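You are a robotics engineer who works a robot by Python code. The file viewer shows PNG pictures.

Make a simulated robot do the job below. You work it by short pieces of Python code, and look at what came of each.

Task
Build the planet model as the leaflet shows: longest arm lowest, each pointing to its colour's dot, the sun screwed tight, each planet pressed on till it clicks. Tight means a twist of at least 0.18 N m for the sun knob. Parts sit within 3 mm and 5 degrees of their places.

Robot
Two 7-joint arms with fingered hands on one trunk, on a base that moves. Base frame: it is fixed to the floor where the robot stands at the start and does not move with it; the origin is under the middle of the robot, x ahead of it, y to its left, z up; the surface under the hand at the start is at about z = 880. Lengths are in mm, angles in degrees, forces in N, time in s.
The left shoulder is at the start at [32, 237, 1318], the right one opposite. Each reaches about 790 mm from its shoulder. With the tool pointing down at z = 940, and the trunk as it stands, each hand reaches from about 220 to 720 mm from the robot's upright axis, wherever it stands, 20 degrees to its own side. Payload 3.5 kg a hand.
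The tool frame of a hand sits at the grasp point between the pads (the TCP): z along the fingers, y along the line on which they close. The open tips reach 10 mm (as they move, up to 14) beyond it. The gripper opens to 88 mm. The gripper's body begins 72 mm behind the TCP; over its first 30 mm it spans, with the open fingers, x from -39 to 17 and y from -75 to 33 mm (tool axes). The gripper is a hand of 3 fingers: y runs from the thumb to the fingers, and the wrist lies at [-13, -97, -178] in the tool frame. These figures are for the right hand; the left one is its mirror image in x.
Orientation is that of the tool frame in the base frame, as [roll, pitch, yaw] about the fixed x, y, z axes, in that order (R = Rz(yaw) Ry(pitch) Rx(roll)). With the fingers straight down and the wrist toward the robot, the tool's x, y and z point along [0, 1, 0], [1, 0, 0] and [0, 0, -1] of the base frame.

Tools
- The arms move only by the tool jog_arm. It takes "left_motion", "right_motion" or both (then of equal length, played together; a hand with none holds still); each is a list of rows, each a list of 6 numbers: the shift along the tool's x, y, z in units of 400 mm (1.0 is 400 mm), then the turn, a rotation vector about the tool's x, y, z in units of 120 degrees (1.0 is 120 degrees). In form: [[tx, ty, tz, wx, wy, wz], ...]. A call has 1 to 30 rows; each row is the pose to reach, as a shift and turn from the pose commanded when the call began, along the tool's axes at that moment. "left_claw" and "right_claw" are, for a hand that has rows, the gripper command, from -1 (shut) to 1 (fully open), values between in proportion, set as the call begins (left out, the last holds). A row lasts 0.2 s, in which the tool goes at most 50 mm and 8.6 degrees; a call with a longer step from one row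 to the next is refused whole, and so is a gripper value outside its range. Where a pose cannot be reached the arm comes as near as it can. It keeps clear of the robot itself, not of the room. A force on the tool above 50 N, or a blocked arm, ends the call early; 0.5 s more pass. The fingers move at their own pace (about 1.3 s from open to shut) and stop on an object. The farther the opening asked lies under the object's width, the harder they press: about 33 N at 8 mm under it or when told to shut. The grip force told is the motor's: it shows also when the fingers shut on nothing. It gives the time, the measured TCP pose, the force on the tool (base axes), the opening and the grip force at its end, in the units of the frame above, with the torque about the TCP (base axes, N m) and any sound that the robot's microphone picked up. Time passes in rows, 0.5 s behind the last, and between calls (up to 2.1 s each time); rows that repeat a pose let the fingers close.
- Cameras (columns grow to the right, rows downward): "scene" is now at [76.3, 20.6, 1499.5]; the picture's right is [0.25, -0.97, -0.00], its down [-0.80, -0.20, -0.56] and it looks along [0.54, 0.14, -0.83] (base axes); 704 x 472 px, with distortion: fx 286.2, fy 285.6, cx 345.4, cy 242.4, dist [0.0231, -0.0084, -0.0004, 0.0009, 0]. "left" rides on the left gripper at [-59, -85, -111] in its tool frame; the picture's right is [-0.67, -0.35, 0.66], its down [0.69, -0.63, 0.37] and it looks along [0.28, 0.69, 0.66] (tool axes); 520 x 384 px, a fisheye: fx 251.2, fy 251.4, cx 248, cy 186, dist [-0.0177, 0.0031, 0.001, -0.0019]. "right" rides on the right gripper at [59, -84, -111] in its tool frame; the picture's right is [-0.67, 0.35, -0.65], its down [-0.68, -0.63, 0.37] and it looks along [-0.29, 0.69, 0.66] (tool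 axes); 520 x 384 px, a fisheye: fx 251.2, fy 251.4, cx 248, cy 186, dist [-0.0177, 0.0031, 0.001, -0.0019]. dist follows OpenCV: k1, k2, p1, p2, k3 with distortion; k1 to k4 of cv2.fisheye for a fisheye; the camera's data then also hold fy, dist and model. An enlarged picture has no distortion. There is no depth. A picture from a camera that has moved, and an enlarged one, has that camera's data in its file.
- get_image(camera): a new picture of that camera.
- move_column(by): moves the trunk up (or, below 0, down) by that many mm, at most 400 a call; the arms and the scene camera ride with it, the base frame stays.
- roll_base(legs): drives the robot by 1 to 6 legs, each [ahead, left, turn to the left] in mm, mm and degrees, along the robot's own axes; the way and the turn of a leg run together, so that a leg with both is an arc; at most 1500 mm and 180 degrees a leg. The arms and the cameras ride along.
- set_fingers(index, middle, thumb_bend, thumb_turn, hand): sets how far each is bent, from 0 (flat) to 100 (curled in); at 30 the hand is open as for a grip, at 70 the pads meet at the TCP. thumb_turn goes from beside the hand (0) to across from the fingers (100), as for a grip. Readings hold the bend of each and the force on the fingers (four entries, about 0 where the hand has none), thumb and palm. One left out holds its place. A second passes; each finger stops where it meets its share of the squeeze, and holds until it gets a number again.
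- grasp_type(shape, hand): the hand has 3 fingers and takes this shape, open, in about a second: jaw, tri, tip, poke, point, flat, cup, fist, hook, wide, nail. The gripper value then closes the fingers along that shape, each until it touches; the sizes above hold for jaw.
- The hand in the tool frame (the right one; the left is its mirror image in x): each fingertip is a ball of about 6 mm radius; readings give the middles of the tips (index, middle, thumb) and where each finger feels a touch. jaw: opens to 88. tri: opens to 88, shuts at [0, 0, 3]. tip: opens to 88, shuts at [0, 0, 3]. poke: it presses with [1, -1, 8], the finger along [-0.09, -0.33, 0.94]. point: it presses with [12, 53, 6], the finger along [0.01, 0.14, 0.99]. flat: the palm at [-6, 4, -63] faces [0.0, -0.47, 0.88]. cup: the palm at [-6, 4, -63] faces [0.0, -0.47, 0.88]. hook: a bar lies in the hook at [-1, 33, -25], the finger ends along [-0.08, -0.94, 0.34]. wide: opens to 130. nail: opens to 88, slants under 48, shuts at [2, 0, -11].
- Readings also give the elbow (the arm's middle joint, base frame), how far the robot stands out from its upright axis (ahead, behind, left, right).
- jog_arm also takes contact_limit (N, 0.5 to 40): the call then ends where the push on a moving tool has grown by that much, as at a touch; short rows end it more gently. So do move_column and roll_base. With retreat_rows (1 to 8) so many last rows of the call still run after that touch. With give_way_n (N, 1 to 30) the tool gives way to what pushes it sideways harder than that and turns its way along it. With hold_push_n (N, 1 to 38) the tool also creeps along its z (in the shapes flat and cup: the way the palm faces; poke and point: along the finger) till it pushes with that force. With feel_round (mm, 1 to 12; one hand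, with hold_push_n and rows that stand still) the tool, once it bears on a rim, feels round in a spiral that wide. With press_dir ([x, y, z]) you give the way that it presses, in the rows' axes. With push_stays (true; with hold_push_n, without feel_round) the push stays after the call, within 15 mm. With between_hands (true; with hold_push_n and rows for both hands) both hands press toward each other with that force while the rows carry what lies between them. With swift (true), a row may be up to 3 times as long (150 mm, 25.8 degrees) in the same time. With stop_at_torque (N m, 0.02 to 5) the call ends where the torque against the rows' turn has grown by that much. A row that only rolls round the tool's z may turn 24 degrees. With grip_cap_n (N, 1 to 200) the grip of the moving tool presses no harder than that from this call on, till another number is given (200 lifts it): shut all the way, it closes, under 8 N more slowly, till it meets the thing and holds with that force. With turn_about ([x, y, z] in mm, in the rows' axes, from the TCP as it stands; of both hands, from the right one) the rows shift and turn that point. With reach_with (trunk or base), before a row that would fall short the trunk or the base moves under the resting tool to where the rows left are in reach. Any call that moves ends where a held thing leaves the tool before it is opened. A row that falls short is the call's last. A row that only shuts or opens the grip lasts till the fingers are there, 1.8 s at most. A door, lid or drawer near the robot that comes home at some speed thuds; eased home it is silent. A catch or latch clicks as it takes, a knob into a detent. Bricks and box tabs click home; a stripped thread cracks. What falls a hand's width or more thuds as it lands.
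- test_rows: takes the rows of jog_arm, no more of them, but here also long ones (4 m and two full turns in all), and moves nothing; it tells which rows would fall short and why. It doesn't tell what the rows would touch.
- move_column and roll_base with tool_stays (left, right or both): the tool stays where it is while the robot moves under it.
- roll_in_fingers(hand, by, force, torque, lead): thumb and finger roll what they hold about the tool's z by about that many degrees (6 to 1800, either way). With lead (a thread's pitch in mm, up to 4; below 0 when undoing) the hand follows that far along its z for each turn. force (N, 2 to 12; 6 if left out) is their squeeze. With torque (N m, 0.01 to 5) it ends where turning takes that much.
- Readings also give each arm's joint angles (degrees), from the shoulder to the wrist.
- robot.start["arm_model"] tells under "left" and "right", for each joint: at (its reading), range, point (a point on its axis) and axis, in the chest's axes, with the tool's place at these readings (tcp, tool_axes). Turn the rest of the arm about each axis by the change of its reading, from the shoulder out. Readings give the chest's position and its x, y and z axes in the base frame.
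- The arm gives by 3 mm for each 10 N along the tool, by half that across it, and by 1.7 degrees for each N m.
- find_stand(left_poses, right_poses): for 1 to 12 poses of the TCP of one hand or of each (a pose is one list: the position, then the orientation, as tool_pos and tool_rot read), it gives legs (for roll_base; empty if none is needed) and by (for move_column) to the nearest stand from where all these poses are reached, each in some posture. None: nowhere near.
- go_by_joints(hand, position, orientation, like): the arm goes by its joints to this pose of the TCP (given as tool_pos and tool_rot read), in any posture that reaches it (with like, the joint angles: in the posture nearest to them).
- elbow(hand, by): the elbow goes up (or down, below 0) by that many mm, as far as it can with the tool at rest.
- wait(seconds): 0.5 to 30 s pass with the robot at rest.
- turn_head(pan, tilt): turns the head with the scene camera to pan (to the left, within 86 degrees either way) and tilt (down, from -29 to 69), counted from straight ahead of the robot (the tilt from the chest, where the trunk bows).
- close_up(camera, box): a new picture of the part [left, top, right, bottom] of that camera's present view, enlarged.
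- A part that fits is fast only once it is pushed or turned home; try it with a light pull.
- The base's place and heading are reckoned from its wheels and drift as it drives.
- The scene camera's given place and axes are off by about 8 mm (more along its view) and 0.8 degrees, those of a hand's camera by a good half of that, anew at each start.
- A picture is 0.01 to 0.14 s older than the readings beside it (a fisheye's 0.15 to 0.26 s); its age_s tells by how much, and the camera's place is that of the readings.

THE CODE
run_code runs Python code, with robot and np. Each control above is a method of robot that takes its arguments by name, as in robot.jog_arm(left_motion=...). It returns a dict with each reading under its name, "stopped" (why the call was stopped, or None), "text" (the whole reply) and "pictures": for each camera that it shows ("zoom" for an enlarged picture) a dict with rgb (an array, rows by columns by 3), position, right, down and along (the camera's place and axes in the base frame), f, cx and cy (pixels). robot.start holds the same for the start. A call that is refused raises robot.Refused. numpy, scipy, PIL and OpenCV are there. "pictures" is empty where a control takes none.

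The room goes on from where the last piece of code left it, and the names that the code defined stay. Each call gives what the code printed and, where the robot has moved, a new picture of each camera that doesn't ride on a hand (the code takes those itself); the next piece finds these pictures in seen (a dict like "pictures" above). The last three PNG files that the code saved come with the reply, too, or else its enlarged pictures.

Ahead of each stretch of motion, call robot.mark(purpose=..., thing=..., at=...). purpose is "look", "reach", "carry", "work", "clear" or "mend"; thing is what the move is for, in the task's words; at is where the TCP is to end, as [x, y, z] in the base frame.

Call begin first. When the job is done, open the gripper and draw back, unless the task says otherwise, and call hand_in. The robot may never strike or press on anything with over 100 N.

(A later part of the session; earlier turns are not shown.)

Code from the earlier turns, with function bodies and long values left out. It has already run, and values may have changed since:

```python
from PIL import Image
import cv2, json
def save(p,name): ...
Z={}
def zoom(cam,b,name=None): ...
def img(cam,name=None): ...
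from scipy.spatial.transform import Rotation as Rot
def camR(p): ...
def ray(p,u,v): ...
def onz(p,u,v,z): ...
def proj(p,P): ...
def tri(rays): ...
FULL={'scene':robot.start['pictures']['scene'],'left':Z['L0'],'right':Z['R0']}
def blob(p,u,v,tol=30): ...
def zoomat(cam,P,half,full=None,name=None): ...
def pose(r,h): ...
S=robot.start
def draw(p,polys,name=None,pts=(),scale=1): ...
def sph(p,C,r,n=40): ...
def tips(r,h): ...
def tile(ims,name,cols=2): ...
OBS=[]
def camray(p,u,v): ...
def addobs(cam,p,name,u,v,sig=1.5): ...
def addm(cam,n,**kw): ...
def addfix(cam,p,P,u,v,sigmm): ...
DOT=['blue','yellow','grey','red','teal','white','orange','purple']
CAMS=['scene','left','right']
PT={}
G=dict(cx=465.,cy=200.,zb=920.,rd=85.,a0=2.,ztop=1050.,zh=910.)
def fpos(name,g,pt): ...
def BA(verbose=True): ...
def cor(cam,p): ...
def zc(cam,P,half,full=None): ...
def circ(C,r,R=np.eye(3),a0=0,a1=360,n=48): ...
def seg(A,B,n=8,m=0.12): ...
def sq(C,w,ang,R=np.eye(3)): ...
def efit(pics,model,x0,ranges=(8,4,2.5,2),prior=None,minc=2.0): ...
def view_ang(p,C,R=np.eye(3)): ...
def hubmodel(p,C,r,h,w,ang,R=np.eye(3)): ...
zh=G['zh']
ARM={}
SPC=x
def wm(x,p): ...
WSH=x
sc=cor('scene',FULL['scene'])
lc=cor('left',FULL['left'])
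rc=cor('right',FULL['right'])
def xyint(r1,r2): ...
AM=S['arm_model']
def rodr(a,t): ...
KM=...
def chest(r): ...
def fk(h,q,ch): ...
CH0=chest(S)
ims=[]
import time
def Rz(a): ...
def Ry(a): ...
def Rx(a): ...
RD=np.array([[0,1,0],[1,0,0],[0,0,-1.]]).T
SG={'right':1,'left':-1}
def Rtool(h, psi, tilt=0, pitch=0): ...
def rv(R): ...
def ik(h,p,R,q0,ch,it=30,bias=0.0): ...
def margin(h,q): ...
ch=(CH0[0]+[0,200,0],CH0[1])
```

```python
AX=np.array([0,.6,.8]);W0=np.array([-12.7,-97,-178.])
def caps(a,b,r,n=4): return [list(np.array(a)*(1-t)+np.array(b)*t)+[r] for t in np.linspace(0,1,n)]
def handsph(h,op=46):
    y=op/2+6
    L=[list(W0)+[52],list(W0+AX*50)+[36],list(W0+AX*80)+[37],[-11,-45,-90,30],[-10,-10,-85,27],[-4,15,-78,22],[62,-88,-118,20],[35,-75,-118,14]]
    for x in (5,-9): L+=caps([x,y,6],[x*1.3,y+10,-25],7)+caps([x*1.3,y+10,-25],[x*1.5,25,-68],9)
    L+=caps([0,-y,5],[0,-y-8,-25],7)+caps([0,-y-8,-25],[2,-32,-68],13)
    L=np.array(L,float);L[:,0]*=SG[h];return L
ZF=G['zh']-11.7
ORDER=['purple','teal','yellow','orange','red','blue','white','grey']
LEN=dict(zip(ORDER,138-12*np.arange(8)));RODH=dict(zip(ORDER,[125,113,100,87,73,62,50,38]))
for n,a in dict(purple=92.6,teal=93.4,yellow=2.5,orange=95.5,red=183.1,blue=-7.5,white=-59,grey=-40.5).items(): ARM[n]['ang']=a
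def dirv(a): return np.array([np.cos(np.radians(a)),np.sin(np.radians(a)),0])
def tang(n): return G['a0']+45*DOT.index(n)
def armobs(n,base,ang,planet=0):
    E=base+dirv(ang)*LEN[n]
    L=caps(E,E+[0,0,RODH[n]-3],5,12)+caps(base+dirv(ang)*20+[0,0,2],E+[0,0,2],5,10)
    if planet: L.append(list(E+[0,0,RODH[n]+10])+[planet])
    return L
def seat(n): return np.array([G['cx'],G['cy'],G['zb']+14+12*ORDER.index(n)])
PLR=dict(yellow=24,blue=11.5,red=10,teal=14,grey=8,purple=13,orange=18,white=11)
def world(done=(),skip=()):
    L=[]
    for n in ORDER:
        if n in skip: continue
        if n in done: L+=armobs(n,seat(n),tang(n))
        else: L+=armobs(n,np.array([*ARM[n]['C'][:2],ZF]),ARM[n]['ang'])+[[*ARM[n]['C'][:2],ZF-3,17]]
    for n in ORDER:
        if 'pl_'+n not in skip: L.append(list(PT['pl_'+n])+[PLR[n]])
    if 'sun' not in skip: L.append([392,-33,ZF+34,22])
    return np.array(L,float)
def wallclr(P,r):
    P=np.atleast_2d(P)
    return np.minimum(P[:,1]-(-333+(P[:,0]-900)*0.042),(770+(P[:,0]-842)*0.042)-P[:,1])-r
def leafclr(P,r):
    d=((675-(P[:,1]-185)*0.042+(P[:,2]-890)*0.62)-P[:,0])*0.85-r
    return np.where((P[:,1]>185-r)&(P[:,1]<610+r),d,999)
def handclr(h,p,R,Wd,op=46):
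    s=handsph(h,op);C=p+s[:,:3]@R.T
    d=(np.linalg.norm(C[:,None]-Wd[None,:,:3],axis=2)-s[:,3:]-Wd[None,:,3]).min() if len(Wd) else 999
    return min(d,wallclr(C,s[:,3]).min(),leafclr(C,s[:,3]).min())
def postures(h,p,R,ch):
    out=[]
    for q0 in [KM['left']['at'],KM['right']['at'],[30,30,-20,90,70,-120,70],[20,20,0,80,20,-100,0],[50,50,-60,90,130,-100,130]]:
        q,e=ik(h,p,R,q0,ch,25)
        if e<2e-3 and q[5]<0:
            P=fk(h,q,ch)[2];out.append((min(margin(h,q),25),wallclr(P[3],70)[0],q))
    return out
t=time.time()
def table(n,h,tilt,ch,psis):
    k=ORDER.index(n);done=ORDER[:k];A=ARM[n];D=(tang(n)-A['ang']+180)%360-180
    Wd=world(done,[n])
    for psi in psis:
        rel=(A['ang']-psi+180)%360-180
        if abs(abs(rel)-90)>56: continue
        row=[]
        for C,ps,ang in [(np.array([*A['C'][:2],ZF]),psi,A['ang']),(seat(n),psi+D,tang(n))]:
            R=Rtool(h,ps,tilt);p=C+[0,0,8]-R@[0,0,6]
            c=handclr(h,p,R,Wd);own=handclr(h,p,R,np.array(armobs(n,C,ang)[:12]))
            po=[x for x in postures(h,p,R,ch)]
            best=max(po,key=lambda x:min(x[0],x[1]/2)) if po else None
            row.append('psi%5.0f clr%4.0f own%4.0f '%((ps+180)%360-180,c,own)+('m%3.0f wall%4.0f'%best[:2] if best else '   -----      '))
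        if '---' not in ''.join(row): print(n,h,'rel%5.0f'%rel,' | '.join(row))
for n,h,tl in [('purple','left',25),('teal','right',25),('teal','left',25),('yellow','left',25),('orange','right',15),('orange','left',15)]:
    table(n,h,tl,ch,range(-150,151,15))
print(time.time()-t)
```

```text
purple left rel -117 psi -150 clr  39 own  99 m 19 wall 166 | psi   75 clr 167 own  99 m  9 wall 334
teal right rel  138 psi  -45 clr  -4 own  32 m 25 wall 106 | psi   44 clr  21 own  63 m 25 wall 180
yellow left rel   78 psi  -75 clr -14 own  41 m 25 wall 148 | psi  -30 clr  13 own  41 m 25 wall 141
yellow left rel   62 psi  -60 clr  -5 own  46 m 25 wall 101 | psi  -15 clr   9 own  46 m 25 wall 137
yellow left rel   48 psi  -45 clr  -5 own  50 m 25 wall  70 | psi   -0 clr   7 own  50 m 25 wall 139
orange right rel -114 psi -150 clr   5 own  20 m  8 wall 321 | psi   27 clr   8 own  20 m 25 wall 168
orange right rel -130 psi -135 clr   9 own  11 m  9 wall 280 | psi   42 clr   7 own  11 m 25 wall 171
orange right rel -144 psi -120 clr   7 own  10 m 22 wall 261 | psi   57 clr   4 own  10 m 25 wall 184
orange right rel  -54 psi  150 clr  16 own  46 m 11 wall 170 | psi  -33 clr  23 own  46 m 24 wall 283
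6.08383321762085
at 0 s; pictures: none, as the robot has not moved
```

```python
def table(n,h,tilt,ch,psis,showall=True):
    k=ORDER.index(n);done=ORDER[:k];A=ARM[n];D=(tang(n)-A['ang']+180)%360-180
    Wd=world(done,[n]);print('==',n,h,'tilt',tilt,'turn',round(D))
    for psi in psis:
        rel=(A['ang']-psi+180)%360-180
        row=[]
        for C,ps,ang in [(np.array([*A['C'][:2],ZF]),psi,A['ang']),(seat(n),psi+D,tang(n))]:
            R=Rtool(h,ps,tilt);p=C+[0,0,8]-R@[0,0,6]
            c=handclr(h,p,R,Wd);own=handclr(h,p,R,np.array(armobs(n,C,ang)[:12]))
            po=[x for x in postures(h,p,R,ch)]
            best=max(po,key=lambda x:min(x[0],x[1]/2)) if po else None
            row.append('psi%5.0f clr%4.0f '%((ps+180)%360-180,c)+('m%3.0f w%4.0f'%best[:2] if best else '   ---    '))
        if showall or '---' not in ''.join(row): print('rel%5.0f own%4.0f'%(rel,own),' | '.join(row))
for n,h,tl in [('purple','left',25),('teal','right',25),('yellow','left',25),('orange','right',15)]:
    table(n,h,tl,ch,range(-180,180,15))
```

```text
== purple left tilt 25 turn -135
rel  -87 own 123 psi -180 clr  44 m  0 w 176 | psi   45 clr 164 m 22 w 264
rel -102 own 121 psi -165 clr  39 m 10 w 175 | psi   60 clr 165 m 16 w 297
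rel -117 own  99 psi -150 clr  39 m 19 w 166 | psi   75 clr 167 m  9 w 334
rel -132 own  76 psi -135 clr  41 m 25 w 150 | psi   90 clr 148    ---    
rel -147 own  55 psi -120 clr  46 m 25 w 128 | psi  105 clr 137    ---    
rel -162 own  38 psi -105 clr  42 m 25 w 102 | psi  120 clr 137    ---    
rel -177 own  31 psi  -90 clr  45 m 25 w  77 | psi  135 clr 143    ---    
rel  168 own  28 psi  -75 clr  56 m 25 w  53 | psi  150 clr 133    ---    
rel  153 own   3 psi  -60 clr  46 m 25 w 185 | psi  165 clr 133    ---    
rel  138 own  -9 psi  -45 clr  39 m 25 w 180 | psi  180 clr 140    ---    
rel  123 own   2 psi  -30 clr  35 m 25 w 169 | psi -165 clr 127    ---    
rel  108 own  24 psi  -15 clr  35 m 25 w 153 | psi -150 clr 115    ---    
rel   93 own  45 psi    0 clr  41 m 25 w 143 | psi -135 clr 111    ---    
rel   78 own  64 psi   15 clr  43 m 25 w 142 | psi -120 clr 115    ---    
rel   63 own  70 psi   30 clr  45 m 25 w 152 | psi -105 clr 126    ---    
rel   48 own  73 psi   45 clr  49 m 25 w 170 | psi  -90 clr 116    ---    
rel   33 own  78 psi   60 clr  54 m 25 w 196 | psi  -75 clr 109 m 25 w 232
rel   18 own  80 psi   75 clr  61 m 25 w 182 | psi  -60 clr 115 m 25 w 191
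rel    3 own  85 psi   90 clr  69 m 16 w 268 | psi  -45 clr 133 m 25 w 163
rel  -12 own  89 psi  105 clr  73 m  9 w 307 | psi  -30 clr 155 m 25 w 145
rel  -27 own  96 psi  120 clr  65 m  1 w 343 | psi  -15 clr 156 m 25 w 140
rel  -42 own 103 psi  135 clr  58    ---     | psi   -0 clr 157 m 25 w 143
rel  -57 own 109 psi  150 clr  51    ---     | psi   15 clr 159 m 25 w 154
rel  -72 own 116 psi  165 clr  46 m  0 w 170 | psi   30 clr 161 m 25 w 176
== teal right tilt 25 turn 89
rel  -87 own  43 psi -180 clr  -5    ---     | psi  -91 clr  16    ---    
rel -102 own  24 psi -165 clr -10    ---     | psi  -76 clr  12 m  7 w 367
rel -117 own   7 psi -150 clr -11    ---     | psi  -61 clr   9 m 14 w 330
rel -132 own  -5 psi -135 clr  -3    ---     | psi  -46 clr   6 m 21 w 296
rel -147 own   4 psi -120 clr   8    ---     | psi  -31 clr   3 m 25 w 199
rel -162 own  24 psi -105 clr  17    ---     | psi  -16 clr   4 m 25 w 178
rel -177 own  29 psi  -90 clr  23 m 14 w 178 | psi   -1 clr   8 m 25 w 165
rel  168 own  30 psi  -75 clr  14 m 25 w 129 | psi   14 clr  12 m 25 w 162
rel  153 own  44 psi  -60 clr   4 m 25 w 111 | psi   29 clr  17 m 25 w 165
rel  138 own  63 psi  -45 clr  -4 m 25 w 106 | psi   44 clr  21 m 25 w 180
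rel  123 own  84 psi  -30 clr  -9    ---     | psi   59 clr  25 m 25 w 205
rel  108 own 106 psi  -15 clr -17    ---     | psi   74 clr  15 m 25 w 242
rel   93 own 115 psi    0 clr -46    ---     | psi   89 clr   4 m 13 w 325
rel   78 own 107 psi   15 clr -69    ---     | psi  104 clr   7    ---    
rel   63 own 100 psi   30 clr -85    ---     | psi  119 clr  10    ---    
rel   48 own  93 psi   45 clr -92    ---     | psi  134 clr   7    ---    
rel   33 own  87 psi   60 clr -90    ---     | psi  149 clr   8    ---    
rel   18 own  79 psi   75 clr -80    ---     | psi  164 clr  12    ---    
rel    3 own  74 psi   90 clr -61    ---     | psi  179 clr  15    ---    
rel  -12 own  70 psi  105 clr -36    ---     | psi -166 clr  19    ---    
rel  -27 own  67 psi  120 clr  -8    ---     | psi -151 clr  23    ---    
rel  -42 own  64 psi  135 clr   4    ---     | psi -136 clr  27    ---    
rel  -57 own  59 psi  150 clr   2    ---     | psi -121 clr  23    ---    
rel  -72 own  56 psi  165 clr  -3    ---     | psi -106 clr  19    ---    
== yellow left tilt 25 turn 45
rel -178 own  31 psi -180 clr  46    ---     | psi -135 clr  14    ---    
rel  168 own  32 psi -165 clr  38    ---     | psi -120 clr  18    ---    
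rel  152 own  12 psi -150 clr  31    ---     | psi -105 clr  22    ---    
rel  138 own  -1 psi -135 clr  21    ---     | psi  -90 clr  19 m 22 w 283
rel  122 own  -3 psi -120 clr  14    ---     | psi  -75 clr  16 m 25 w 221
rel  108 own   9 psi -105 clr   2    ---     | psi  -60 clr  14 m 25 w 183
rel   92 own  27 psi  -90 clr -10    ---     | psi  -45 clr  15 m 25 w 157
rel   78 own  41 psi  -75 clr -14 m 25 w 148 | psi  -30 clr  13 m 25 w 141
rel   62 own  46 psi  -60 clr  -5 m 25 w 101 | psi  -15 clr   9 m 25 w 137
rel   48 own  50 psi  -45 clr  -5 m 25 w  70 | psi   -0 clr   7 m 25 w 139
rel   32 own  55 psi  -30 clr   1 m 25 w 156 | psi   15 clr   8 m 25 w 150
rel   18 own  57 psi  -15 clr   3 m 25 w 146 | psi   30 clr  12 m 25 w 172
rel    2 own  61 psi    0 clr   7 m 25 w 142 | psi   45 clr   4 m 22 w 264
rel  -12 own  65 psi   15 clr  10 m 25 w 145 | psi   60 clr   8 m 16 w 298
rel  -28 own  72 psi   30 clr  11 m 25 w 157 | psi   75 clr  19 m  8 w 336
rel  -42 own  79 psi   45 clr  16 m 25 w  51 | psi   90 clr  23    ---    
rel  -58 own  85 psi   60 clr  20 m 25 w 202 | psi  105 clr  19    ---    
rel  -72 own  92 psi   75 clr  28 m 25 w 194 | psi  120 clr  14    ---    
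rel  -88 own 100 psi   90 clr  34 m 18 w 267 | psi  135 clr  10    ---    
rel -102 own 100 psi  105 clr  40 m 11 w 300 | psi  150 clr   5    ---    
rel -118 own  90 psi  120 clr  48 m  0 w 332 | psi  165 clr   2    ---    
rel -132 own  70 psi  135 clr  55    ---     | psi  180 clr   4    ---    
rel -148 own  51 psi  150 clr  61    ---     | psi -165 clr   8    ---    
rel -162 own  37 psi  165 clr  53    ---     | psi -150 clr  11    ---    
== orange right tilt 15 turn 177
rel  -84 own  40 psi -180 clr   2 m  0 w 138 | psi   -3 clr  15 m 25 w 178
rel -100 own  33 psi -165 clr   1 m  0 w 323 | psi   12 clr  12 m 25 w 169
rel -114 own  20 psi -150 clr   5 m  8 w 321 | psi   27 clr   8 m 25 w 168
rel -130 own  11 psi -135 clr   9 m  9 w 280 | psi   42 clr   7 m 25 w 171
rel -144 own  10 psi -120 clr   7 m 22 w 261 | psi   57 clr   4 m 25 w 184
rel -160 own  17 psi -105 clr   6 m 25 w 237 | psi   72 clr   4 m 25 w 205
rel -174 own  29 psi  -90 clr   5 m 25 w 211 | psi   87 clr   8 m 25 w 234
rel  170 own  37 psi  -75 clr   8 m 25 w 185 | psi  102 clr  13 m 25 w 276
rel  156 own  37 psi  -60 clr  13 m 25 w 162 | psi  117 clr  17    ---    
rel  140 own  46 psi  -45 clr  21 m 25 w 147 | psi  132 clr  21    ---    
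rel  126 own  61 psi  -30 clr  27 m 25 w 137 | psi  147 clr  22    ---    
rel  110 own  79 psi  -15 clr  20 m 25 w 132 | psi  162 clr  20    ---    
rel   96 own  92 psi    0 clr  11 m 25 w 130 | psi  177 clr  17    ---    
rel   80 own  85 psi   15 clr   5 m 25 w 132 | psi -168 clr  14    ---    
rel   66 own  77 psi   30 clr   4 m 25 w 134 | psi -153 clr  10    ---    
rel   50 own  70 psi   45 clr  -7 m 25 w 131 | psi -138 clr   7    ---    
rel   36 own  61 psi   60 clr -11 m 25 w 129 | psi -123 clr   8    ---    
rel   20 own  54 psi   75 clr  -7 m 25 w  58 | psi -108 clr  11    ---    
rel    6 own  50 psi   90 clr   4 m 25 w  85 | psi  -93 clr  15    ---    
rel  -10 own  48 psi  105 clr  16    ---     | psi  -78 clr  19 m  3 w 386
rel  -24 own  45 psi  120 clr  23    ---     | psi  -63 clr  23 m 11 w 350
rel  -40 own  47 psi  135 clr  25    ---     | psi  -48 clr  26 m 18 w 315
rel  -54 own  46 psi  150 clr  16 m 11 w 170 | psi  -33 clr  23 m 24 w 283
rel  -70 own  46 psi  165 clr   8 m  4 w 156 | psi  -18 clr  19 m 25 w 196
at 0 s; pictures: none, as the robot has not moved
```

```python
PC=np.array([G['cx'],G['cy']])
POSES=[('spacer','left',[334,620,900],35,25),('sp^','left',[*PC,1060],1,25),('spv','left',[*PC,922],1,25),
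('purple','left',[386,416,902],65,0),('pu^','left',[*PC,1060],-70,0),('puv','left',[*PC,935],-70,22),
('teal','right',[635,-252,902],-45,0),('te^','right',[*PC,1060],44,0),('tev','right',[*PC,950],44,22),
('yellow','left',[480,427,902],-50,0),('ye^','left',[*PC,1060],-5,0),
('orange','right',[429,-198,902],-85,0),('or^','right',[*PC,1060],92,0),('orange2','right',[429,-198,902],-120,0),('or2^','right',[*PC,1060],57,0),
('red','left',[612,488,902],45,0),('blue','left',[493,542,902],40,0),('bl^','left',[*PC,1060],49,0),('white','left',[539,653,902],30,0),('wh^','left',[*PC,1060],-44,0),
('grey','right',[410,-252,902],-80,0),('gr^','right',[*PC,1060],53,0),('washer','left',[335,456,900],0,0),('sun^','right',[*PC,1090],20,0),
('plt','right',[585,-246,912],-20,0),('plteal^','right',[350,199,1085],30,0),('plyel^','right',[553,288,1085],30,0),('plred^','right',[410,265,1085],30,0),('plpur^','right',[577,110,1085],10,0)]
stands=[(0,200,0),(0,150,0),(0,200,-80),(40,200,0),(0,200,60),(0,250,0)]
print(' '*10,stands)
for nm,h,p,psi,tl in POSES:
    row=[]
    for st in stands:
        po=postures(h,np.array(p,float),Rtool(h,psi,tl),(CH0[0]+st,CH0[1]))
        if po:
            b=max(po,key=lambda x:min(x[0],x[1]/2));row.append('m%3.0f w%4.0f/%4.0f'%(b[0],b[1],min(x[1] for x in po)))
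        else: row.append('     ---      ')
    print('%-9s'%nm,' | '.join(row))
```

```text
[(0, 200, 0), (0, 150, 0), (0, 200, -80), (40, 200, 0), (0, 200, 60), (0, 250, 0)]
spacer    m 25 w 122/ -67 | m 25 w 163/ -20 | m 20 w 144/ -78 | m 25 w 133/ -69 | m 25 w 108/ -44 | m 25 w  80/-113
sp^       m 25 w 132/ 121 | m 25 w 142/ 131 | m 25 w 130/ 119 | m 25 w 121/ 111 | m 25 w 136/ 126 | m 25 w 123/ 114
spv       m 25 w 149/ 140 | m 25 w 163/ 153 | m 25 w 136/ 126 | m 25 w 135/ 126 | m 25 w 165/ 158 | m 25 w 138/ 131
purple    m 24 w 187/ 113 | m 25 w 256/ 104 | m 16 w 272/ 226 | m 23 w 238/ 122 | m 25 w 226/ 103 | m 21 w 174/ 122
pu^       m 25 w 154/ 154 | m 25 w 167/ 167 | m 25 w 155/ 155 | m 25 w 138/ 138 | m 25 w 157/ 157 | m 25 w 145/ 145
puv       m 25 w 207/ 207 | m 25 w 222/ 222 | m 25 w 185/ 185 | m 25 w 176/ 176 | m 25 w 241/ 241 | m 25 w 199/ 199
teal           ---       | m 21 w 120/ 120 | m 25 w 109/ 102 | m 25 w  98/  90 |      ---       |      ---      
te^       m 25 w 170/ 169 | m 25 w 162/ 159 | m 25 w 170/ 170 | m 25 w 156/ 154 | m 25 w 173/ 171 | m 25 w 182/ 181
tev       m 25 w 178/ 178 | m 25 w 165/ 165 | m 25 w 166/ 166 | m 25 w 156/ 156 | m 25 w 194/ 194 | m 25 w 196/ 196
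yellow    m 25 w 129/  37 | m 25 w  71/  71 | m 25 w 149/  20 | m 25 w 126/  17 | m 25 w  56/  56 | m 25 w  90/   8
ye^       m 25 w 177/ 173 | m 25 w 182/ 177 | m 25 w 178/ 173 | m 25 w 171/ 168 | m 25 w 180/ 176 | m 25 w 174/ 171
orange    m 25 w 202/  33 | m 25 w 182/  26 | m 25 w 219/ 147 | m 25 w 205/  22 | m 25 w 196/  55 | m 25 w 224/  67
or^       m 25 w 192/ 192 | m 25 w 182/ 182 | m 25 w 190/ 190 | m 25 w 169/ 169 | m 25 w 197/ 197 | m 25 w 205/ 205
orange2   m 23 w 256/ 205 | m 17 w 241/ 196 | m 16 w 280/ 251 | m 20 w 268/ 213 | m 22 w 238/ 172 | m 25 w 271/ 178
or2^      m 25 w 169/ 169 | m 25 w 160/ 160 | m 25 w 170/ 170 | m 25 w 154/ 154 | m 25 w 173/ 173 | m 25 w 182/ 182
red       m 25 w 152/ 146 | m 25 w 179/ 173 | m 25 w 119/ 112 | m 25 w 113/ 106 | m 24 w 205/ 205 | m 25 w 131/ 127
blue      m 25 w 129/  20 | m 25 w  61/  52 | m 25 w 130/  -0 | m 25 w 124/   2 | m 25 w  52/  42 | m 25 w 100/  -7
bl^       m  1 w 351/ 284 | m  4 w 406/ 288 | m  0 w 275/ 274 | m  0 w 330/ 330 | m 13 w 326/ 283 | m  2 w 321/ 275
white     m 25 w  91/   9 | m 25 w  65/  56 | m 25 w  87/ -14 | m 25 w  86/ -13 | m 25 w 100/  38 | m 25 w  55/ -31
wh^       m 25 w 151/ 149 | m 25 w 161/ 161 | m 25 w 152/ 152 | m 25 w 139/ 137 | m 25 w 152/ 150 | m 25 w 143/ 141
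grey      m 25 w 166/   4 | m 25 w 142/ -31 | m 25 w 177/ -12 | m 25 w 167/ -11 | m 25 w 164/  24 | m 25 w 190/  44
gr^       m 25 w 169/ 169 | m 25 w 160/ 160 | m 25 w 170/ 170 | m 25 w 154/ 154 | m 25 w 172/ 172 | m 25 w 181/ 181
washer    m 20 w  96/ -32 | m 22 w 141/  -0 | m  8 w 119/ -48 | m 15 w 251/ -39 | m 25 w  94/ -14 | m 20 w  57/ -55
sun^      m 25 w 180/ 175 | m 25 w 175/ 170 | m 25 w 182/ 178 | m 25 w 169/ 164 | m 25 w 183/ 177 | m 25 w 188/ 183
plt       m 25 w  68/  59 | m 25 w  82/  14 | m 25 w 112/  32 | m 25 w 109/  28 | m 25 w 102/  96 | m 25 w 118/ 111
plteal^   m 16 w 221/ 146 | m 23 w 209/ 146 | m 13 w 154/ 150 | m 10 w 322/ 150 | m 20 w 256/ 143 | m 11 w 383/ 147
plyel^    m 25 w 279/ 275 | m 25 w 279/ 277 | m 25 w 280/ 278 | m 25 w 258/ 255 | m 25 w 283/ 280 | m 25 w 284/ 280
plred^    m 25 w 214/ 210 | m 25 w 211/ 208 | m 25 w 219/ 215 | m 25 w 211/ 208 | m 25 w 213/ 210 | m 25 w 218/ 214
plpur^    m 25 w 156/ 150 | m 25 w 144/ 138 | m 25 w 155/ 152 | m 25 w 134/ 127 | m 25 w 163/ 155 | m 25 w 174/ 167
at 0 s; pictures: none, as the robot has not moved
```

```python
PT['spacer']=np.array([SPC[0],SPC[1],zh+2]);del PT['hub_black']
PT['washer']=np.array([WSH[0],WSH[1],zh-3.5])
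PT['pl_sun']=tri([ray(cor('scene',Z['sr2']),87,266),ray(cor('right',FULL['right']),16,204)])[0];print(PT['pl_sun'])
PLR=dict(yellow=14,blue=11.5,red=10,teal=14,grey=8,purple=13,orange=18,white=11,sun=21)
DOTR=11.0
def fmodel(name):
    if name.startswith('dot_'): return lambda C,p,r:[circ(C,r)],DOTR
    if name.startswith('hub_') or name=='spacer': return lambda C,p,r:[circ(C,r,n=60)],17.0
    if name=='washer': return lambda C,p,r:[circ(C,r,n=60),circ(C,4.55*r/15,n=24)],15.0
    if name.startswith('pl_'): return lambda C,p,r:[sph(p,C,r,60)],PLR[name[3:]]
    if name=='top': return lambda C,p,r:[circ(C,r,n=30)],3.0
def where(name): return fpos(name,G,PT)
def visible(full,P,m=12):
    c=camR(full).T@(P-full['position'])
    if c[2]/np.linalg.norm(c)<0.45: return False
    u,v=proj(full,P)[0];H,W=full['rgb'].shape[:2]
    return m<u<W-m and m<v<H-m
def fitfeat(cam,name,full,C=None,rng=2.0):
    C=where(name) if C is None else np.array(C,float)
    m,r=fmodel(name)
    p=zc(cam,C,max(r*1.6,12),full)
    d=C-p['position'];D=np.linalg.norm(d);d/=D
    a=np.cross(d,[0.3,0.2,1]);a/=np.linalg.norm(a);b=np.cross(d,a)
    pxmm=np.linalg.norm(proj(p,C+a)-proj(p,C))
    x,e=efit([p],lambda x,p:m(C+x[0]*a+x[1]*b,p,x[2]),[0,0,r],ranges=(max(4,rng*pxmm),max(3,rng*pxmm/2),3,2),prior=[50,50,0.3])
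    C2=C+x[0]*a+x[1]*b;uv=proj(p,C2)[0]
    im=draw(p,m(C2,p,x[2]));s=int(r*1.5*pxmm)+6
    im=cv2.getRectSubPix(im,(2*s,2*s),(float(uv[0]),float(uv[1])));im=cv2.resize(im,(170,170),interpolation=cv2.INTER_AREA)
    cv2.putText(im,name,(2,12),0,0.45,(255,255,255),1)
    return dict(cam=cam,p=p,uv=uv,name=name,e=e/pxmm,x=x,im=im,C=C2)
def survey(cam,names,rng=2.0,full=None):
    full=full or img(cam);fc=cor(cam,full)
    out=[fitfeat(cam,n,full,rng=rng) for n in names if visible(fc,where(n))]
    for f in out: print('%s %s d=%.1f,%.1f r=%.2f e=%.2f'%(cam,f['name'],*f['x'],f['e']),end='; ')
    print();return out
def accept(fs,bad=()):
    for f in fs:
        if f['name'] not in bad: addobs(f['cam'],f['p']['raw'],f['name'],*f['uv'],0.5)
ALL=['dot_'+k for k in DOT]+['top']+['hub_'+k for k in ORDER]+['spacer','washer']+['pl_'+k for k in ORDER]+['pl_sun']
FS={c:survey(c,ALL,full=FULL[c]) for c in CAMS}
for i,c in enumerate(CAMS): tile([f['im'] for f in FS[c]],'t%d'%(i+1),8)
```

```text
[375.4  -30.06 927.45]
scene dot_blue d=-0.0,0.1 r=12.97 e=0.01; scene dot_yellow d=0.0,0.1 r=13.02 e=0.00; scene dot_grey d=0.1,0.1 r=12.96 e=0.04; scene dot_red d=0.2,-0.3 r=12.63 e=0.07; scene dot_teal d=0.2,0.0 r=12.98 e=0.03; scene dot_white d=0.2,-0.1 r=13.02 e=0.01; scene dot_orange d=0.1,-0.0 r=12.95 e=0.01; scene dot_purple d=-0.0,0.0 r=13.03 e=0.00; scene top d=0.1,0.1 r=2.95 e=0.03; scene hub_purple d=0.1,0.2 r=17.03 e=0.04; scene hub_teal d=0.1,0.5 r=17.02 e=0.04; scene hub_yellow d=-0.2,-0.4 r=17.00 e=0.00; scene hub_orange d=0.5,0.3 r=17.02 e=0.02; scene hub_red d=0.4,0.3 r=17.03 e=0.00; scene hub_blue d=0.2,0.2 r=17.03 e=0.00; scene hub_white d=-0.4,-0.0 r=17.06 e=0.04; scene hub_grey d=-0.1,0.0 r=17.01 e=0.03; scene spacer d=0.0,0.1 r=17.05 e=0.01; scene washer d=0.0,-0.0 r=15.05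 e=0.03; scene pl_purple d=0.1,0.4 r=13.37 e=0.04; scene pl_teal d=-0.1,0.3 r=13.47 e=0.03; scene pl_yellow d=-0.4,1.3 r=14.11 e=0.04; scene pl_orange d=-0.1,0.2 r=18.89 e=0.03; scene pl_red d=-0.1,0.2 r=9.83 e=0.03; scene pl_blue d=0.1,0.1 r=11.84 e=0.04; scene pl_white d=-0.3,0.1 r=11.46 e=0.03; scene pl_grey d=-0.2,0.2 r=8.89 e=0.03; scene pl_sun d=0.0,0.3 r=22.87 e=0.04; 
left dot_blue d=-0.0,-0.1 r=12.17 e=0.02; left dot_yellow d=0.0,-0.1 r=13.02 e=0.00; left dot_grey d=0.0,-0.1 r=12.95 e=0.04; left dot_red d=0.1,-0.1 r=12.26 e=0.02; left dot_teal d=0.0,-0.2 r=12.93 e=0.04; left dot_white d=-0.1,-0.2 r=12.98 e=0.02; left dot_orange d=-0.1,-0.1 r=12.94 e=0.03; left dot_purple d=0.2,-0.4 r=12.68 e=0.07; left top d=0.0,-0.4 r=3.28 e=0.06; left hub_teal d=0.8,0.4 r=17.00 e=0.01; left hub_yellow d=0.1,-0.6 r=16.98 e=0.01; left hub_red d=0.4,-0.2 r=17.02 e=0.05; left hub_blue d=0.3,0.2 r=17.02 e=0.00; left hub_white d=-0.1,-0.2 r=17.05 e=0.05; left pl_purple d=0.1,0.4 r=13.35 e=0.02; left pl_yellow d=-0.9,0.9 r=14.36 e=0.07; left pl_red d=0.6,0.4 r=9.81 e=0.01; left pl_blue d=0.1,0.2 r=11.78 e=0.01; left pl_grey d=-0.5,0.4 r=8.89 e=0.02; 
right dot_blue d=0.5,0.1 r=12.94 e=0.00; right dot_orange d=0.5,-0.0 r=12.94 e=0.02; right dot_purple d=0.4,-0.1 r=13.02 e=0.02; right hub_teal d=0.6,-0.3 r=17.07 e=0.05; right hub_orange d=0.6,0.3 r=17.05 e=0.01; right hub_grey d=0.2,0.0 r=17.06 e=0.03; right pl_purple d=0.3,0.1 r=13.38 e=0.03; right pl_teal d=0.3,-0.2 r=13.51 e=0.05; right pl_yellow d=0.4,1.3 r=14.24 e=0.04; right pl_orange d=0.2,-0.2 r=18.97 e=0.02; right pl_red d=0.2,-0.4 r=9.79 e=0.05; right pl_blue d=0.4,-0.3 r=11.86 e=0.04; right pl_white d=0.1,-0.3 r=11.47 e=0.04; right pl_grey d=0.2,-0.2 r=8.80 e=0.02; right pl_sun d=0.3,0.2 r=22.85 e=0.03;
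at 0 s; pictures: t1.png, t2.png, t3.png
```

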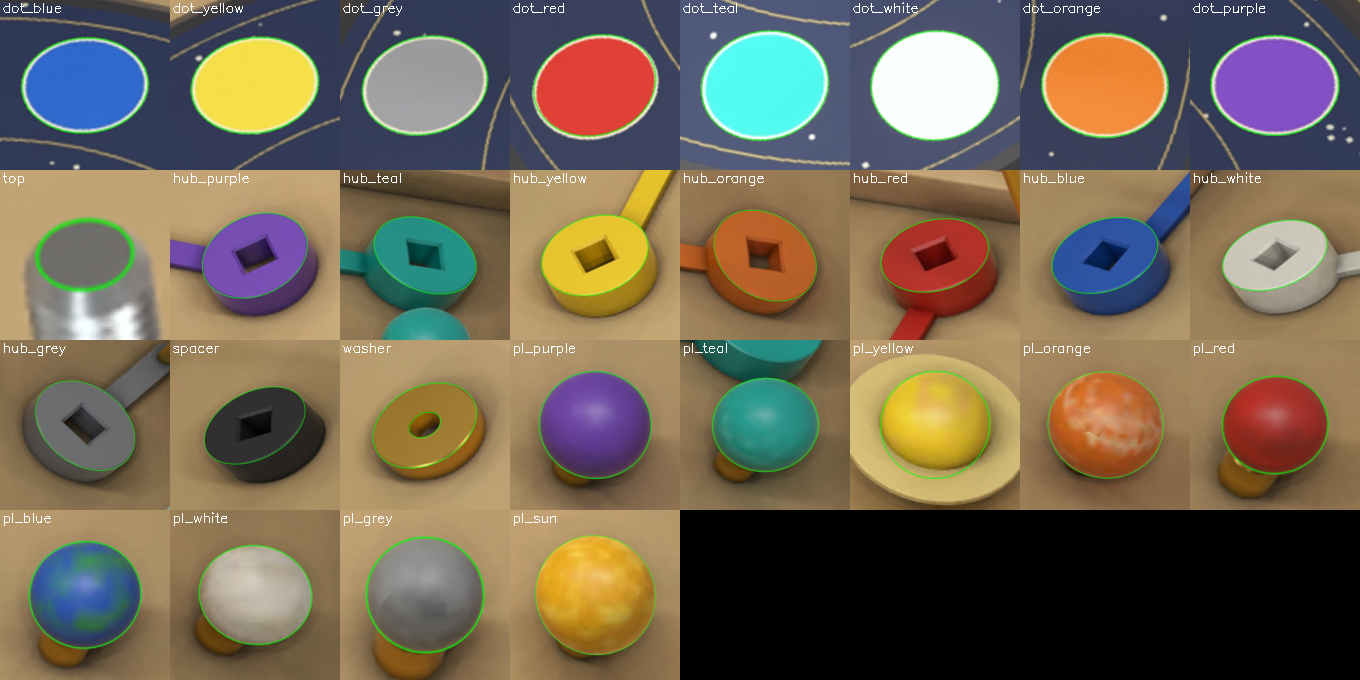

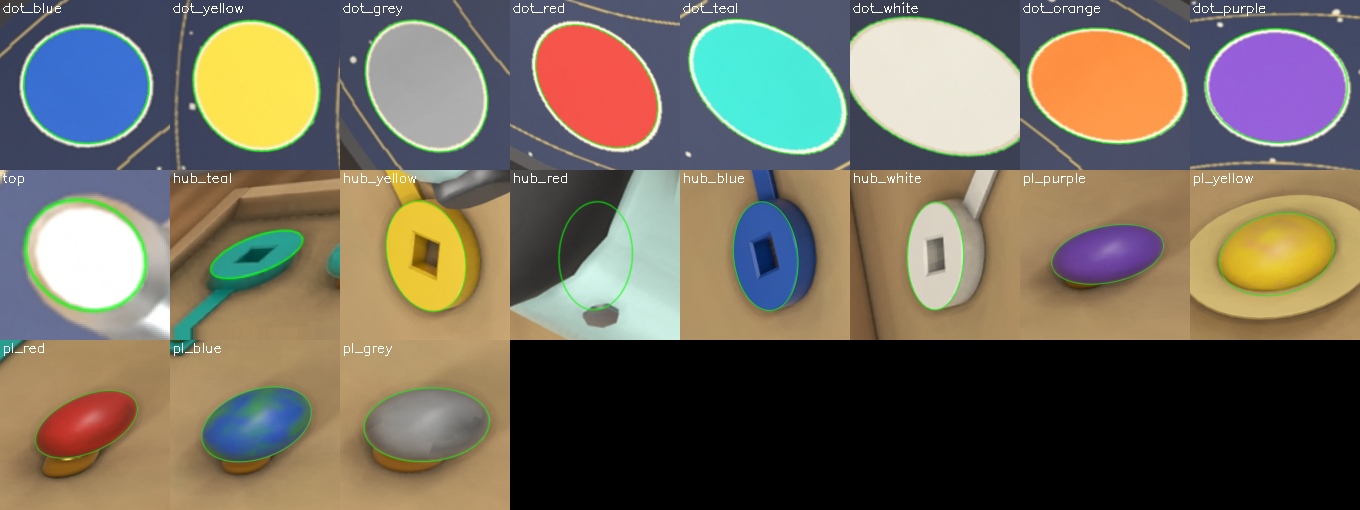

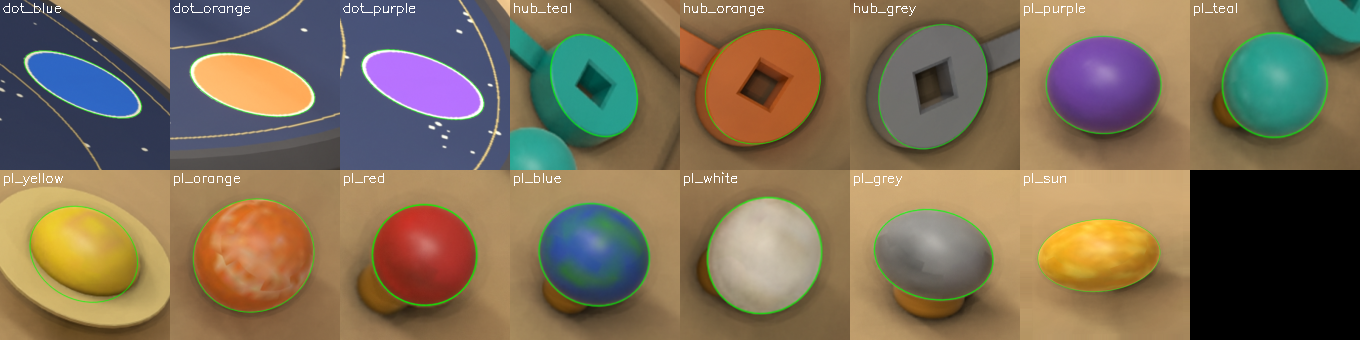

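```python
DOTR=13.0;PLR.update(purple=13.4,teal=13.5,orange=18.95,red=9.85,blue=11.9,white=11.5,grey=8.9,sun=22.9)
keep=[o for o in OBS if o['name'].startswith('tip_') or (o['name']=='hub_purple' and o['cam']=='left') or (o['name']=='dot_yellow' and o['cam']=='right')]
OBS[:]=keep
accept(FS['scene'],['dot_red','pl_yellow']);accept(FS['left'],['hub_red','pl_yellow','top','dot_purple']);accept(FS['right'],['pl_yellow'])
addobs('left',Z['lp'],'top',174,216)
accept(survey('scene',['dot_red'],0.5,FULL['scene']))
BA()
from scipy.interpolate import CubicSpline
LAST=dict(S)
def upd(r):
    LAST.update({k:v for k,v in r.items() if k!='pictures'});return r
def cur(h): return pose(LAST,h)
def ang(R): return np.degrees(np.linalg.norm(rv(R)))
def path(p0,R0,wps,step=40,astep=7,n=None,rnd=25,ease=True):
    """polyline through wps [(p,R)] with rounded corners and eased ends -> list of poses"""
    Ps=[np.array(p0,float)]+[np.array(w[0],float) for w in wps];Rs=[R0]+[w[1] for w in wps]
    D=[];Q=[]
    for i in range(len(wps)):
        v=Rot.from_matrix(Rs[i+1]@Rs[i].T).as_rotvec()
        c=max(np.linalg.norm(Ps[i+1]-Ps[i]),np.degrees(np.linalg.norm(v))*step/astep,1e-3)
        m=max(2,int(c))
        for t in np.arange(m)/m: D.append(Ps[i]*(1-t)+Ps[i+1]*t);Q.append((Rot.from_rotvec(v*t)*Rot.from_matrix(Rs[i])).as_quat())
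    D.append(Ps[-1]);Q.append(Rot.from_matrix(Rs[-1]).as_quat());D=np.array(D);Q=np.array(Q)
    for i in range(1,len(Q)):
        if Q[i]@Q[i-1]<0: Q[i]*=-1
    X=np.hstack([D,Q]);k=min(int(rnd),len(X)-1)
    if len(wps)>1 and k>1:
        Xe=np.vstack([2*X[0]-X[k:0:-1],X,2*X[-1]-X[-2:-k-2:-1]]);w=np.hanning(2*k+1);w/=w.sum()
        X=np.stack([np.convolve(Xe[:,j],w,'valid') for j in range(7)],1)
    L=len(X)-1
    f=(lambda u:0.45*u+0.55*(3*u*u-2*u**3)) if ease else (lambda u:u)
    if n is None: n=max(1,int(np.ceil(L/step*(1.28 if ease else 1))))
    out=[]
    for u in np.arange(1,n+1)/n:
        s=f(u)*L;i=min(int(s),L-1);x=X[i]*(1-(s-i))+X[i+1]*(s-i)
        out.append((x[:3],Rot.from_quat(x[3:]).as_matrix()))
    return out
def torows(p0,R0,poses):
    rows=[];prev=np.zeros(3)
    for p,R in poses:
        v=Rot.from_matrix(R0.T@R).as_rotvec();a=np.linalg.norm(v)
        if a>1e-6:
            v2=v*(a-2*np.pi)/a
            if np.linalg.norm(v2-prev)<np.linalg.norm(v-prev): v=v2
        prev=v
        rows.append([float(x) for x in np.concatenate([R0.T@(p-p0)/400,np.degrees(v)/120])])
    return rows
def simulate(h,poses,Wd=None,op=50,q=None,ch=None,show=True):
    q=np.array(LAST[h+'_joint angles'],float) if q is None else q;ch=ch or chest(LAST);o=[]
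    for p,R in poses:
        q,e=ik(h,p,R,q,ch,20,0.1);P=fk(h,q,ch)[2]
        o.append([e*300,margin(h,q),wallclr(P[3],70)[0],handclr(h,p,R,Wd if Wd is not None else [],op)])
    o=np.array(o)
    if show: print('sim',h,len(poses),'rows err %.1f margin %.0f elbowwall %.0f clr %.0f'%(o[:,0].max(),o[:,1].min(),o[:,2].min(),o[:,3].min()),'q',q.round(),'elbow',P[3].round())
    return q,o
def test(h,poses):
    r=robot.test_rows(**{h+'_motion':torows(*cur(h),poses)});print('test:',r['text'][:600]);return r
def psi_of(h,R):
    up=R.T@[0,0,1];return np.array([np.degrees(np.arctan2(R[1,1],R[0,1])),np.degrees(np.arctan2(SG[h]*up[0],-up[2])),np.degrees(np.arcsin(up[1]))])
def rep(r,h):
    p,R=pose(r,h)
    print('t=%.1f'%r['clock'],h,p,'psi/tilt/pitch',psi_of(h,R),'F',r[h+'_force'],'T',r[h+'_torque'],'w',r[h+'_gripper_width'],'g',r[h+'_finger_force'],'stop:',r['stopped'])
    print('   q',r[h+'_joint angles'],'elbow',r[h+'_elbow'],'wall %.0f'%wallclr(np.array(r[h+'_elbow']),70)[0])
    known=set(k for k in r)
    ex=[l for l in r['text'].split('\n') if l.split(':')[0] not in known or 'sound' in l.lower() or 'heard' in l.lower()]
    if ex: print('   ',ex)
def clawv(w): return float(np.clip(w/44-1,-1,1))
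def go(h,poses,w=None,**kw):
    a={h+'_motion':torows(*cur(h),poses)}
    if w is not None: a[h+'_claw']=clawv(w)
    r=upd(robot.jog_arm(**a,**kw));rep(r,h);return r
ZF=G['zh']-12
for n in ORDER: ARM[n]['C']=PT['hub_'+n].copy()
print(PT['spacer'],ZF)
Rs=Rtool('left',35,25)
pre=np.array([*PT['spacer'][:2],ZF+110])+[0,-15,0]
ps=path(*cur('left'),[(pre,Rs)]);simulate('left',ps,world());test('left',ps);
```

```text
scene dot_red d=0.2,0.1 r=13.01 e=0.00; 
scene [-2.36 -0.63 16.78  0.01  0.38 -0.35] [1.63 1.64 1.12 0.15 0.13 0.12]
left [-4.41 -4.46  7.97 -0.15 -0.29  0.2 ] [0.73 0.68 1.73 0.14 0.13 0.1 ]
right [ 3.6   0.23  5.95 -0.01  0.09  0.3 ] [0.78 0.8  1.91 0.17 0.16 0.1 ]
{'cx': (475.76, 1.69), 'cy': (203.97, 0.95), 'zb': (910.64, 2.75), 'rd': (89.04, 0.44), 'a0': (2.34, 0.15), 'ztop': (1042.4, 2.23), 'zh': (900.07, 2.85)}
rms 0.29722368417478306 [('left', None, np.float64(1.3)), ('scene', None, np.float64(1.0)), ('left', None, np.float64(0.9)), ('right', None, np.float64(0.8)), ('left', None, np.float64(0.7)), ('right', 'tip_teal', np.float64(0.7))]
[334.   620.32 900.78] 888.0716749448223
sim left 15 rows err 0.1 margin 22 elbowwall 122 clr 7 q [-32.  80.   8.  89. 103. -27.  29.] elbow [ -43.  536. 1272.]
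test: every row is in reach
left fingertips at the last pose, as now bent (base frame): [[376.0, 629.0, 1000.0], [370.0, 639.0, 993.0], [292.0, 576.0, 998.0]]
at 0 s; pictures: scene, 120_zoom.png
```

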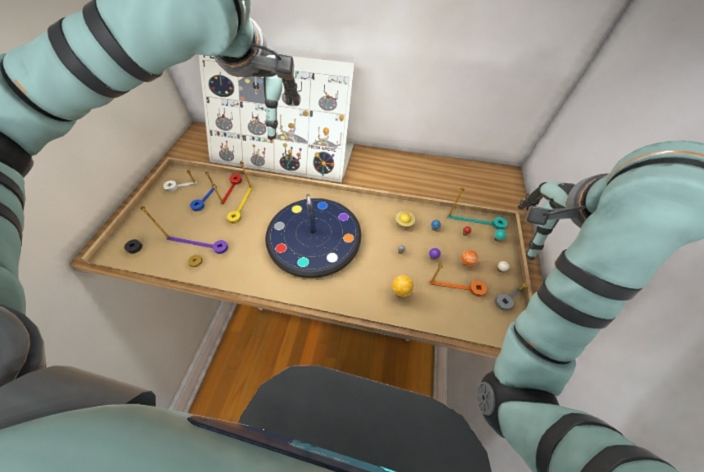

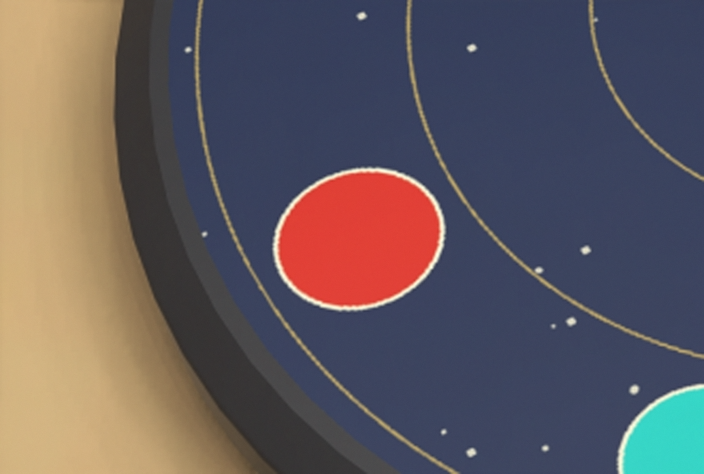

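```python
pre=np.array([*PT['spacer'][:2],ZF+75])
ps=path(*cur('left'),[(np.array([336,612,1075.]),Rtool('left',32,23)),(pre,Rs)],rnd=60)
q,o=simulate('left',ps,world());print(o[:,3].round())
assert o[:,3].min()>12
robot.mark(purpose='reach',thing='black spacer',at=[334,620,896])
r=go('left',ps,w=54)
print(r['text']);print(r['pictures'].keys())
fl=img('left','t1')
fs=survey('left',['hub_'+k for k in ORDER]+['spacer','washer'],3,fl);tile([f['im'] for f in fs],'t2',8)
```

```text
sim left 18 rows err 0.1 margin 22 elbowwall 122 clr 56 q [-22.  63.  15.  82.  96. -43.  24.] elbow [ -45.  511. 1187.]
[275. 261. 246. 230. 217. 207. 187. 152. 119.  90.  72.  68.  71.  62.  59.  58.  56.  56.]
t=4.7 left [333.1 620.3 964.8] psi/tilt/pitch [35.06 25.   -0.09] F [-0.6, 0.0, 0.2] T [0.0, -0.01, -0.02] w 54.2 g 0.1 stop: None
   q [-22.3, 61.0, 18.4, 83.4, 94.1, -46.8, 25.5] elbow [-50.0, 507.5, 1179.1] wall 155
clock: 4.7
left_tool_pos: [333.1, 620.3, 964.8]
left_tool_rot: [-179.9, 25.0, 125.1]
left_force: [-0.6, 0.0, 0.2]
left_torque: [0.0, -0.01, -0.02]
left_gripper_width: 54.2
left_finger_force: 0.1
left_shape: jaw
left_bend: [46.0, 45.0, 46.0, 100.0]
left_finger forces: [0.0, 0.0, 0.0, 0.1, 0.1, 0.0]
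left_fingertips: [[-4.0, 31.5, 3.4], [8.8, 32.9, 2.6], [0.7, -34.0, 2.7]]
left_joint angles: [-22.3, 61.0, 18.4, 83.4, 94.1, -46.8, 25.5]
left_elbow: [-50.0, 507.5, 1179.1]
right_tool_pos: [425.7, -190.5, 1119.3]
right_tool_rot: [-179.8, 0.1, 90.1]
right_force: [-1.0, -0.9, -0.3]
right_torque: [0.01, -0.01, -0.04]
right_gripper_width: 88.0
right_finger_force: 0.0
right_shape: jaw
right_bend: [30.0, 30.0, 30.0, 97.0]
right_finger forces: [0.0, 0.0, 0.0, 0.0, 0.1, 0.0]
right_fingertips: [[5.8, 49.3, 2.3], [-9.0, 49.6, 3.3], [-0.2, -50.2, 1.4]]
right_joint angles: [28.6, -8.2, 6.2, 128.7, 58.1, -159.0, 64.4]
right_elbow: [177.1, -187.1, 1055.1]
left joints allow a turn about the tool's z of: [70.0, -120.0]
trunk travel left (down, up): [-383.0, 72.0]
robot x, y, heading: [-0.4, -3.9, -0.2]
stands out: [490.0, 230.0, 688.0, 306.0]
chest position: [-23.4, 2.1, 1306.7]
chest axes: [[0.9999, 0.0, -0.0162], [0.0, 1.0, -0.0018], [0.0162, 0.0018, 0.9999]]
head pan, tilt: [14.2, 54.9]
dict_keys([])
left hub_purple d=-1.2,-0.8 r=16.94 e=0.06; left hub_yellow d=-1.6,-1.2 r=17.14 e=0.02; left hub_red d=-2.0,-1.8 r=17.14 e=0.03; left hub_blue d=-1.9,-1.4 r=17.10 e=0.01; left hub_white d=-2.3,-2.0 r=17.10 e=0.03; left spacer d=-1.2,-0.8 r=17.27 e=0.02; left washer d=0.0,-0.6 r=14.77 e=0.01;
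at 5 s; pictures: scene, t1.png, t2.png
```

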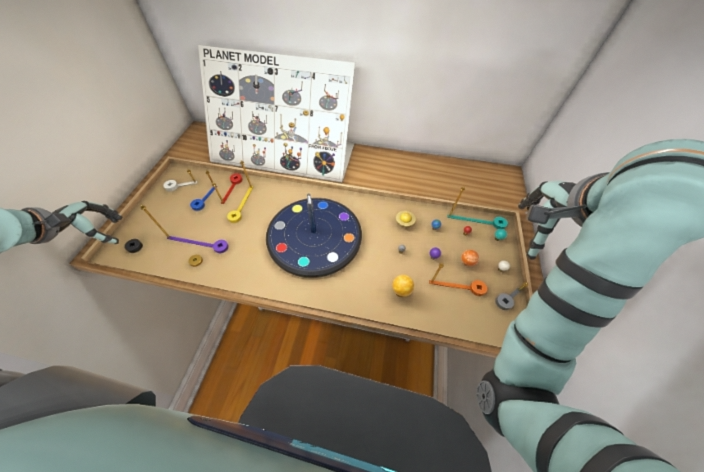

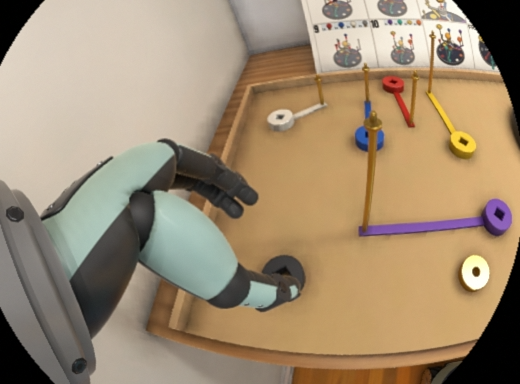

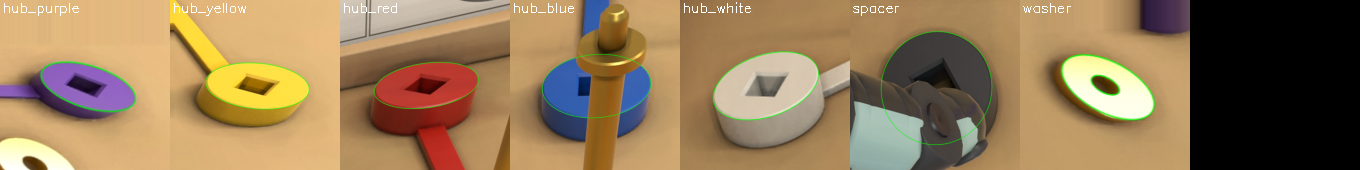

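```python
accept(fs);BA();print(PT['spacer'],PT['washer'],PT['hub_purple'])
zoom('scene',[235,62,320,112],'t1');zoom('scene',[205,92,290,145],'t2')
T=tips(LAST,'left');p=zc('left',T.mean(0),50,fl);p2=zc('scene',T.mean(0)+[0,20,20],70)
tile([draw(p,[sph(p,t,6) for t in T]),draw(p2,[sph(p2,t,6) for t in T])],'t3')
```

```text
scene [-2.02 -0.32 15.67  0.03  0.24 -0.25] [1.09 1.5  1.   0.13 0.08 0.06]
left [-4.63 -4.38  6.82 -0.17 -0.36  0.38] [0.67 0.58 1.41 0.07 0.11 0.07]
right [ 3.38  0.03  5.02 -0.07 -0.06  0.4 ] [0.79 0.72 1.34 0.14 0.15 0.07]
{'cx': (474.87, 1.22), 'cy': (205.05, 0.54), 'zb': (911.66, 1.44), 'rd': (89.04, 0.21), 'a0': (2.25, 0.09), 'ztop': (1043.26, 1.34), 'zh': (901.09, 1.15)}
rms 0.47384391375545526 [('left', None, np.float64(1.4)), ('right', None, np.float64(1.3)), ('left', None, np.float64(1.3)), ('left', 'top', np.float64(0.9)), ('scene', 'spacer', np.float64(0.9)), ('left', None, np.float64(0.9))]
[332.68 621.71 902.82] [334.25 456.63 897.51] [384.71 417.06 901.09]
at 5 s; pictures: t1.png, t2.png, t3.png
```

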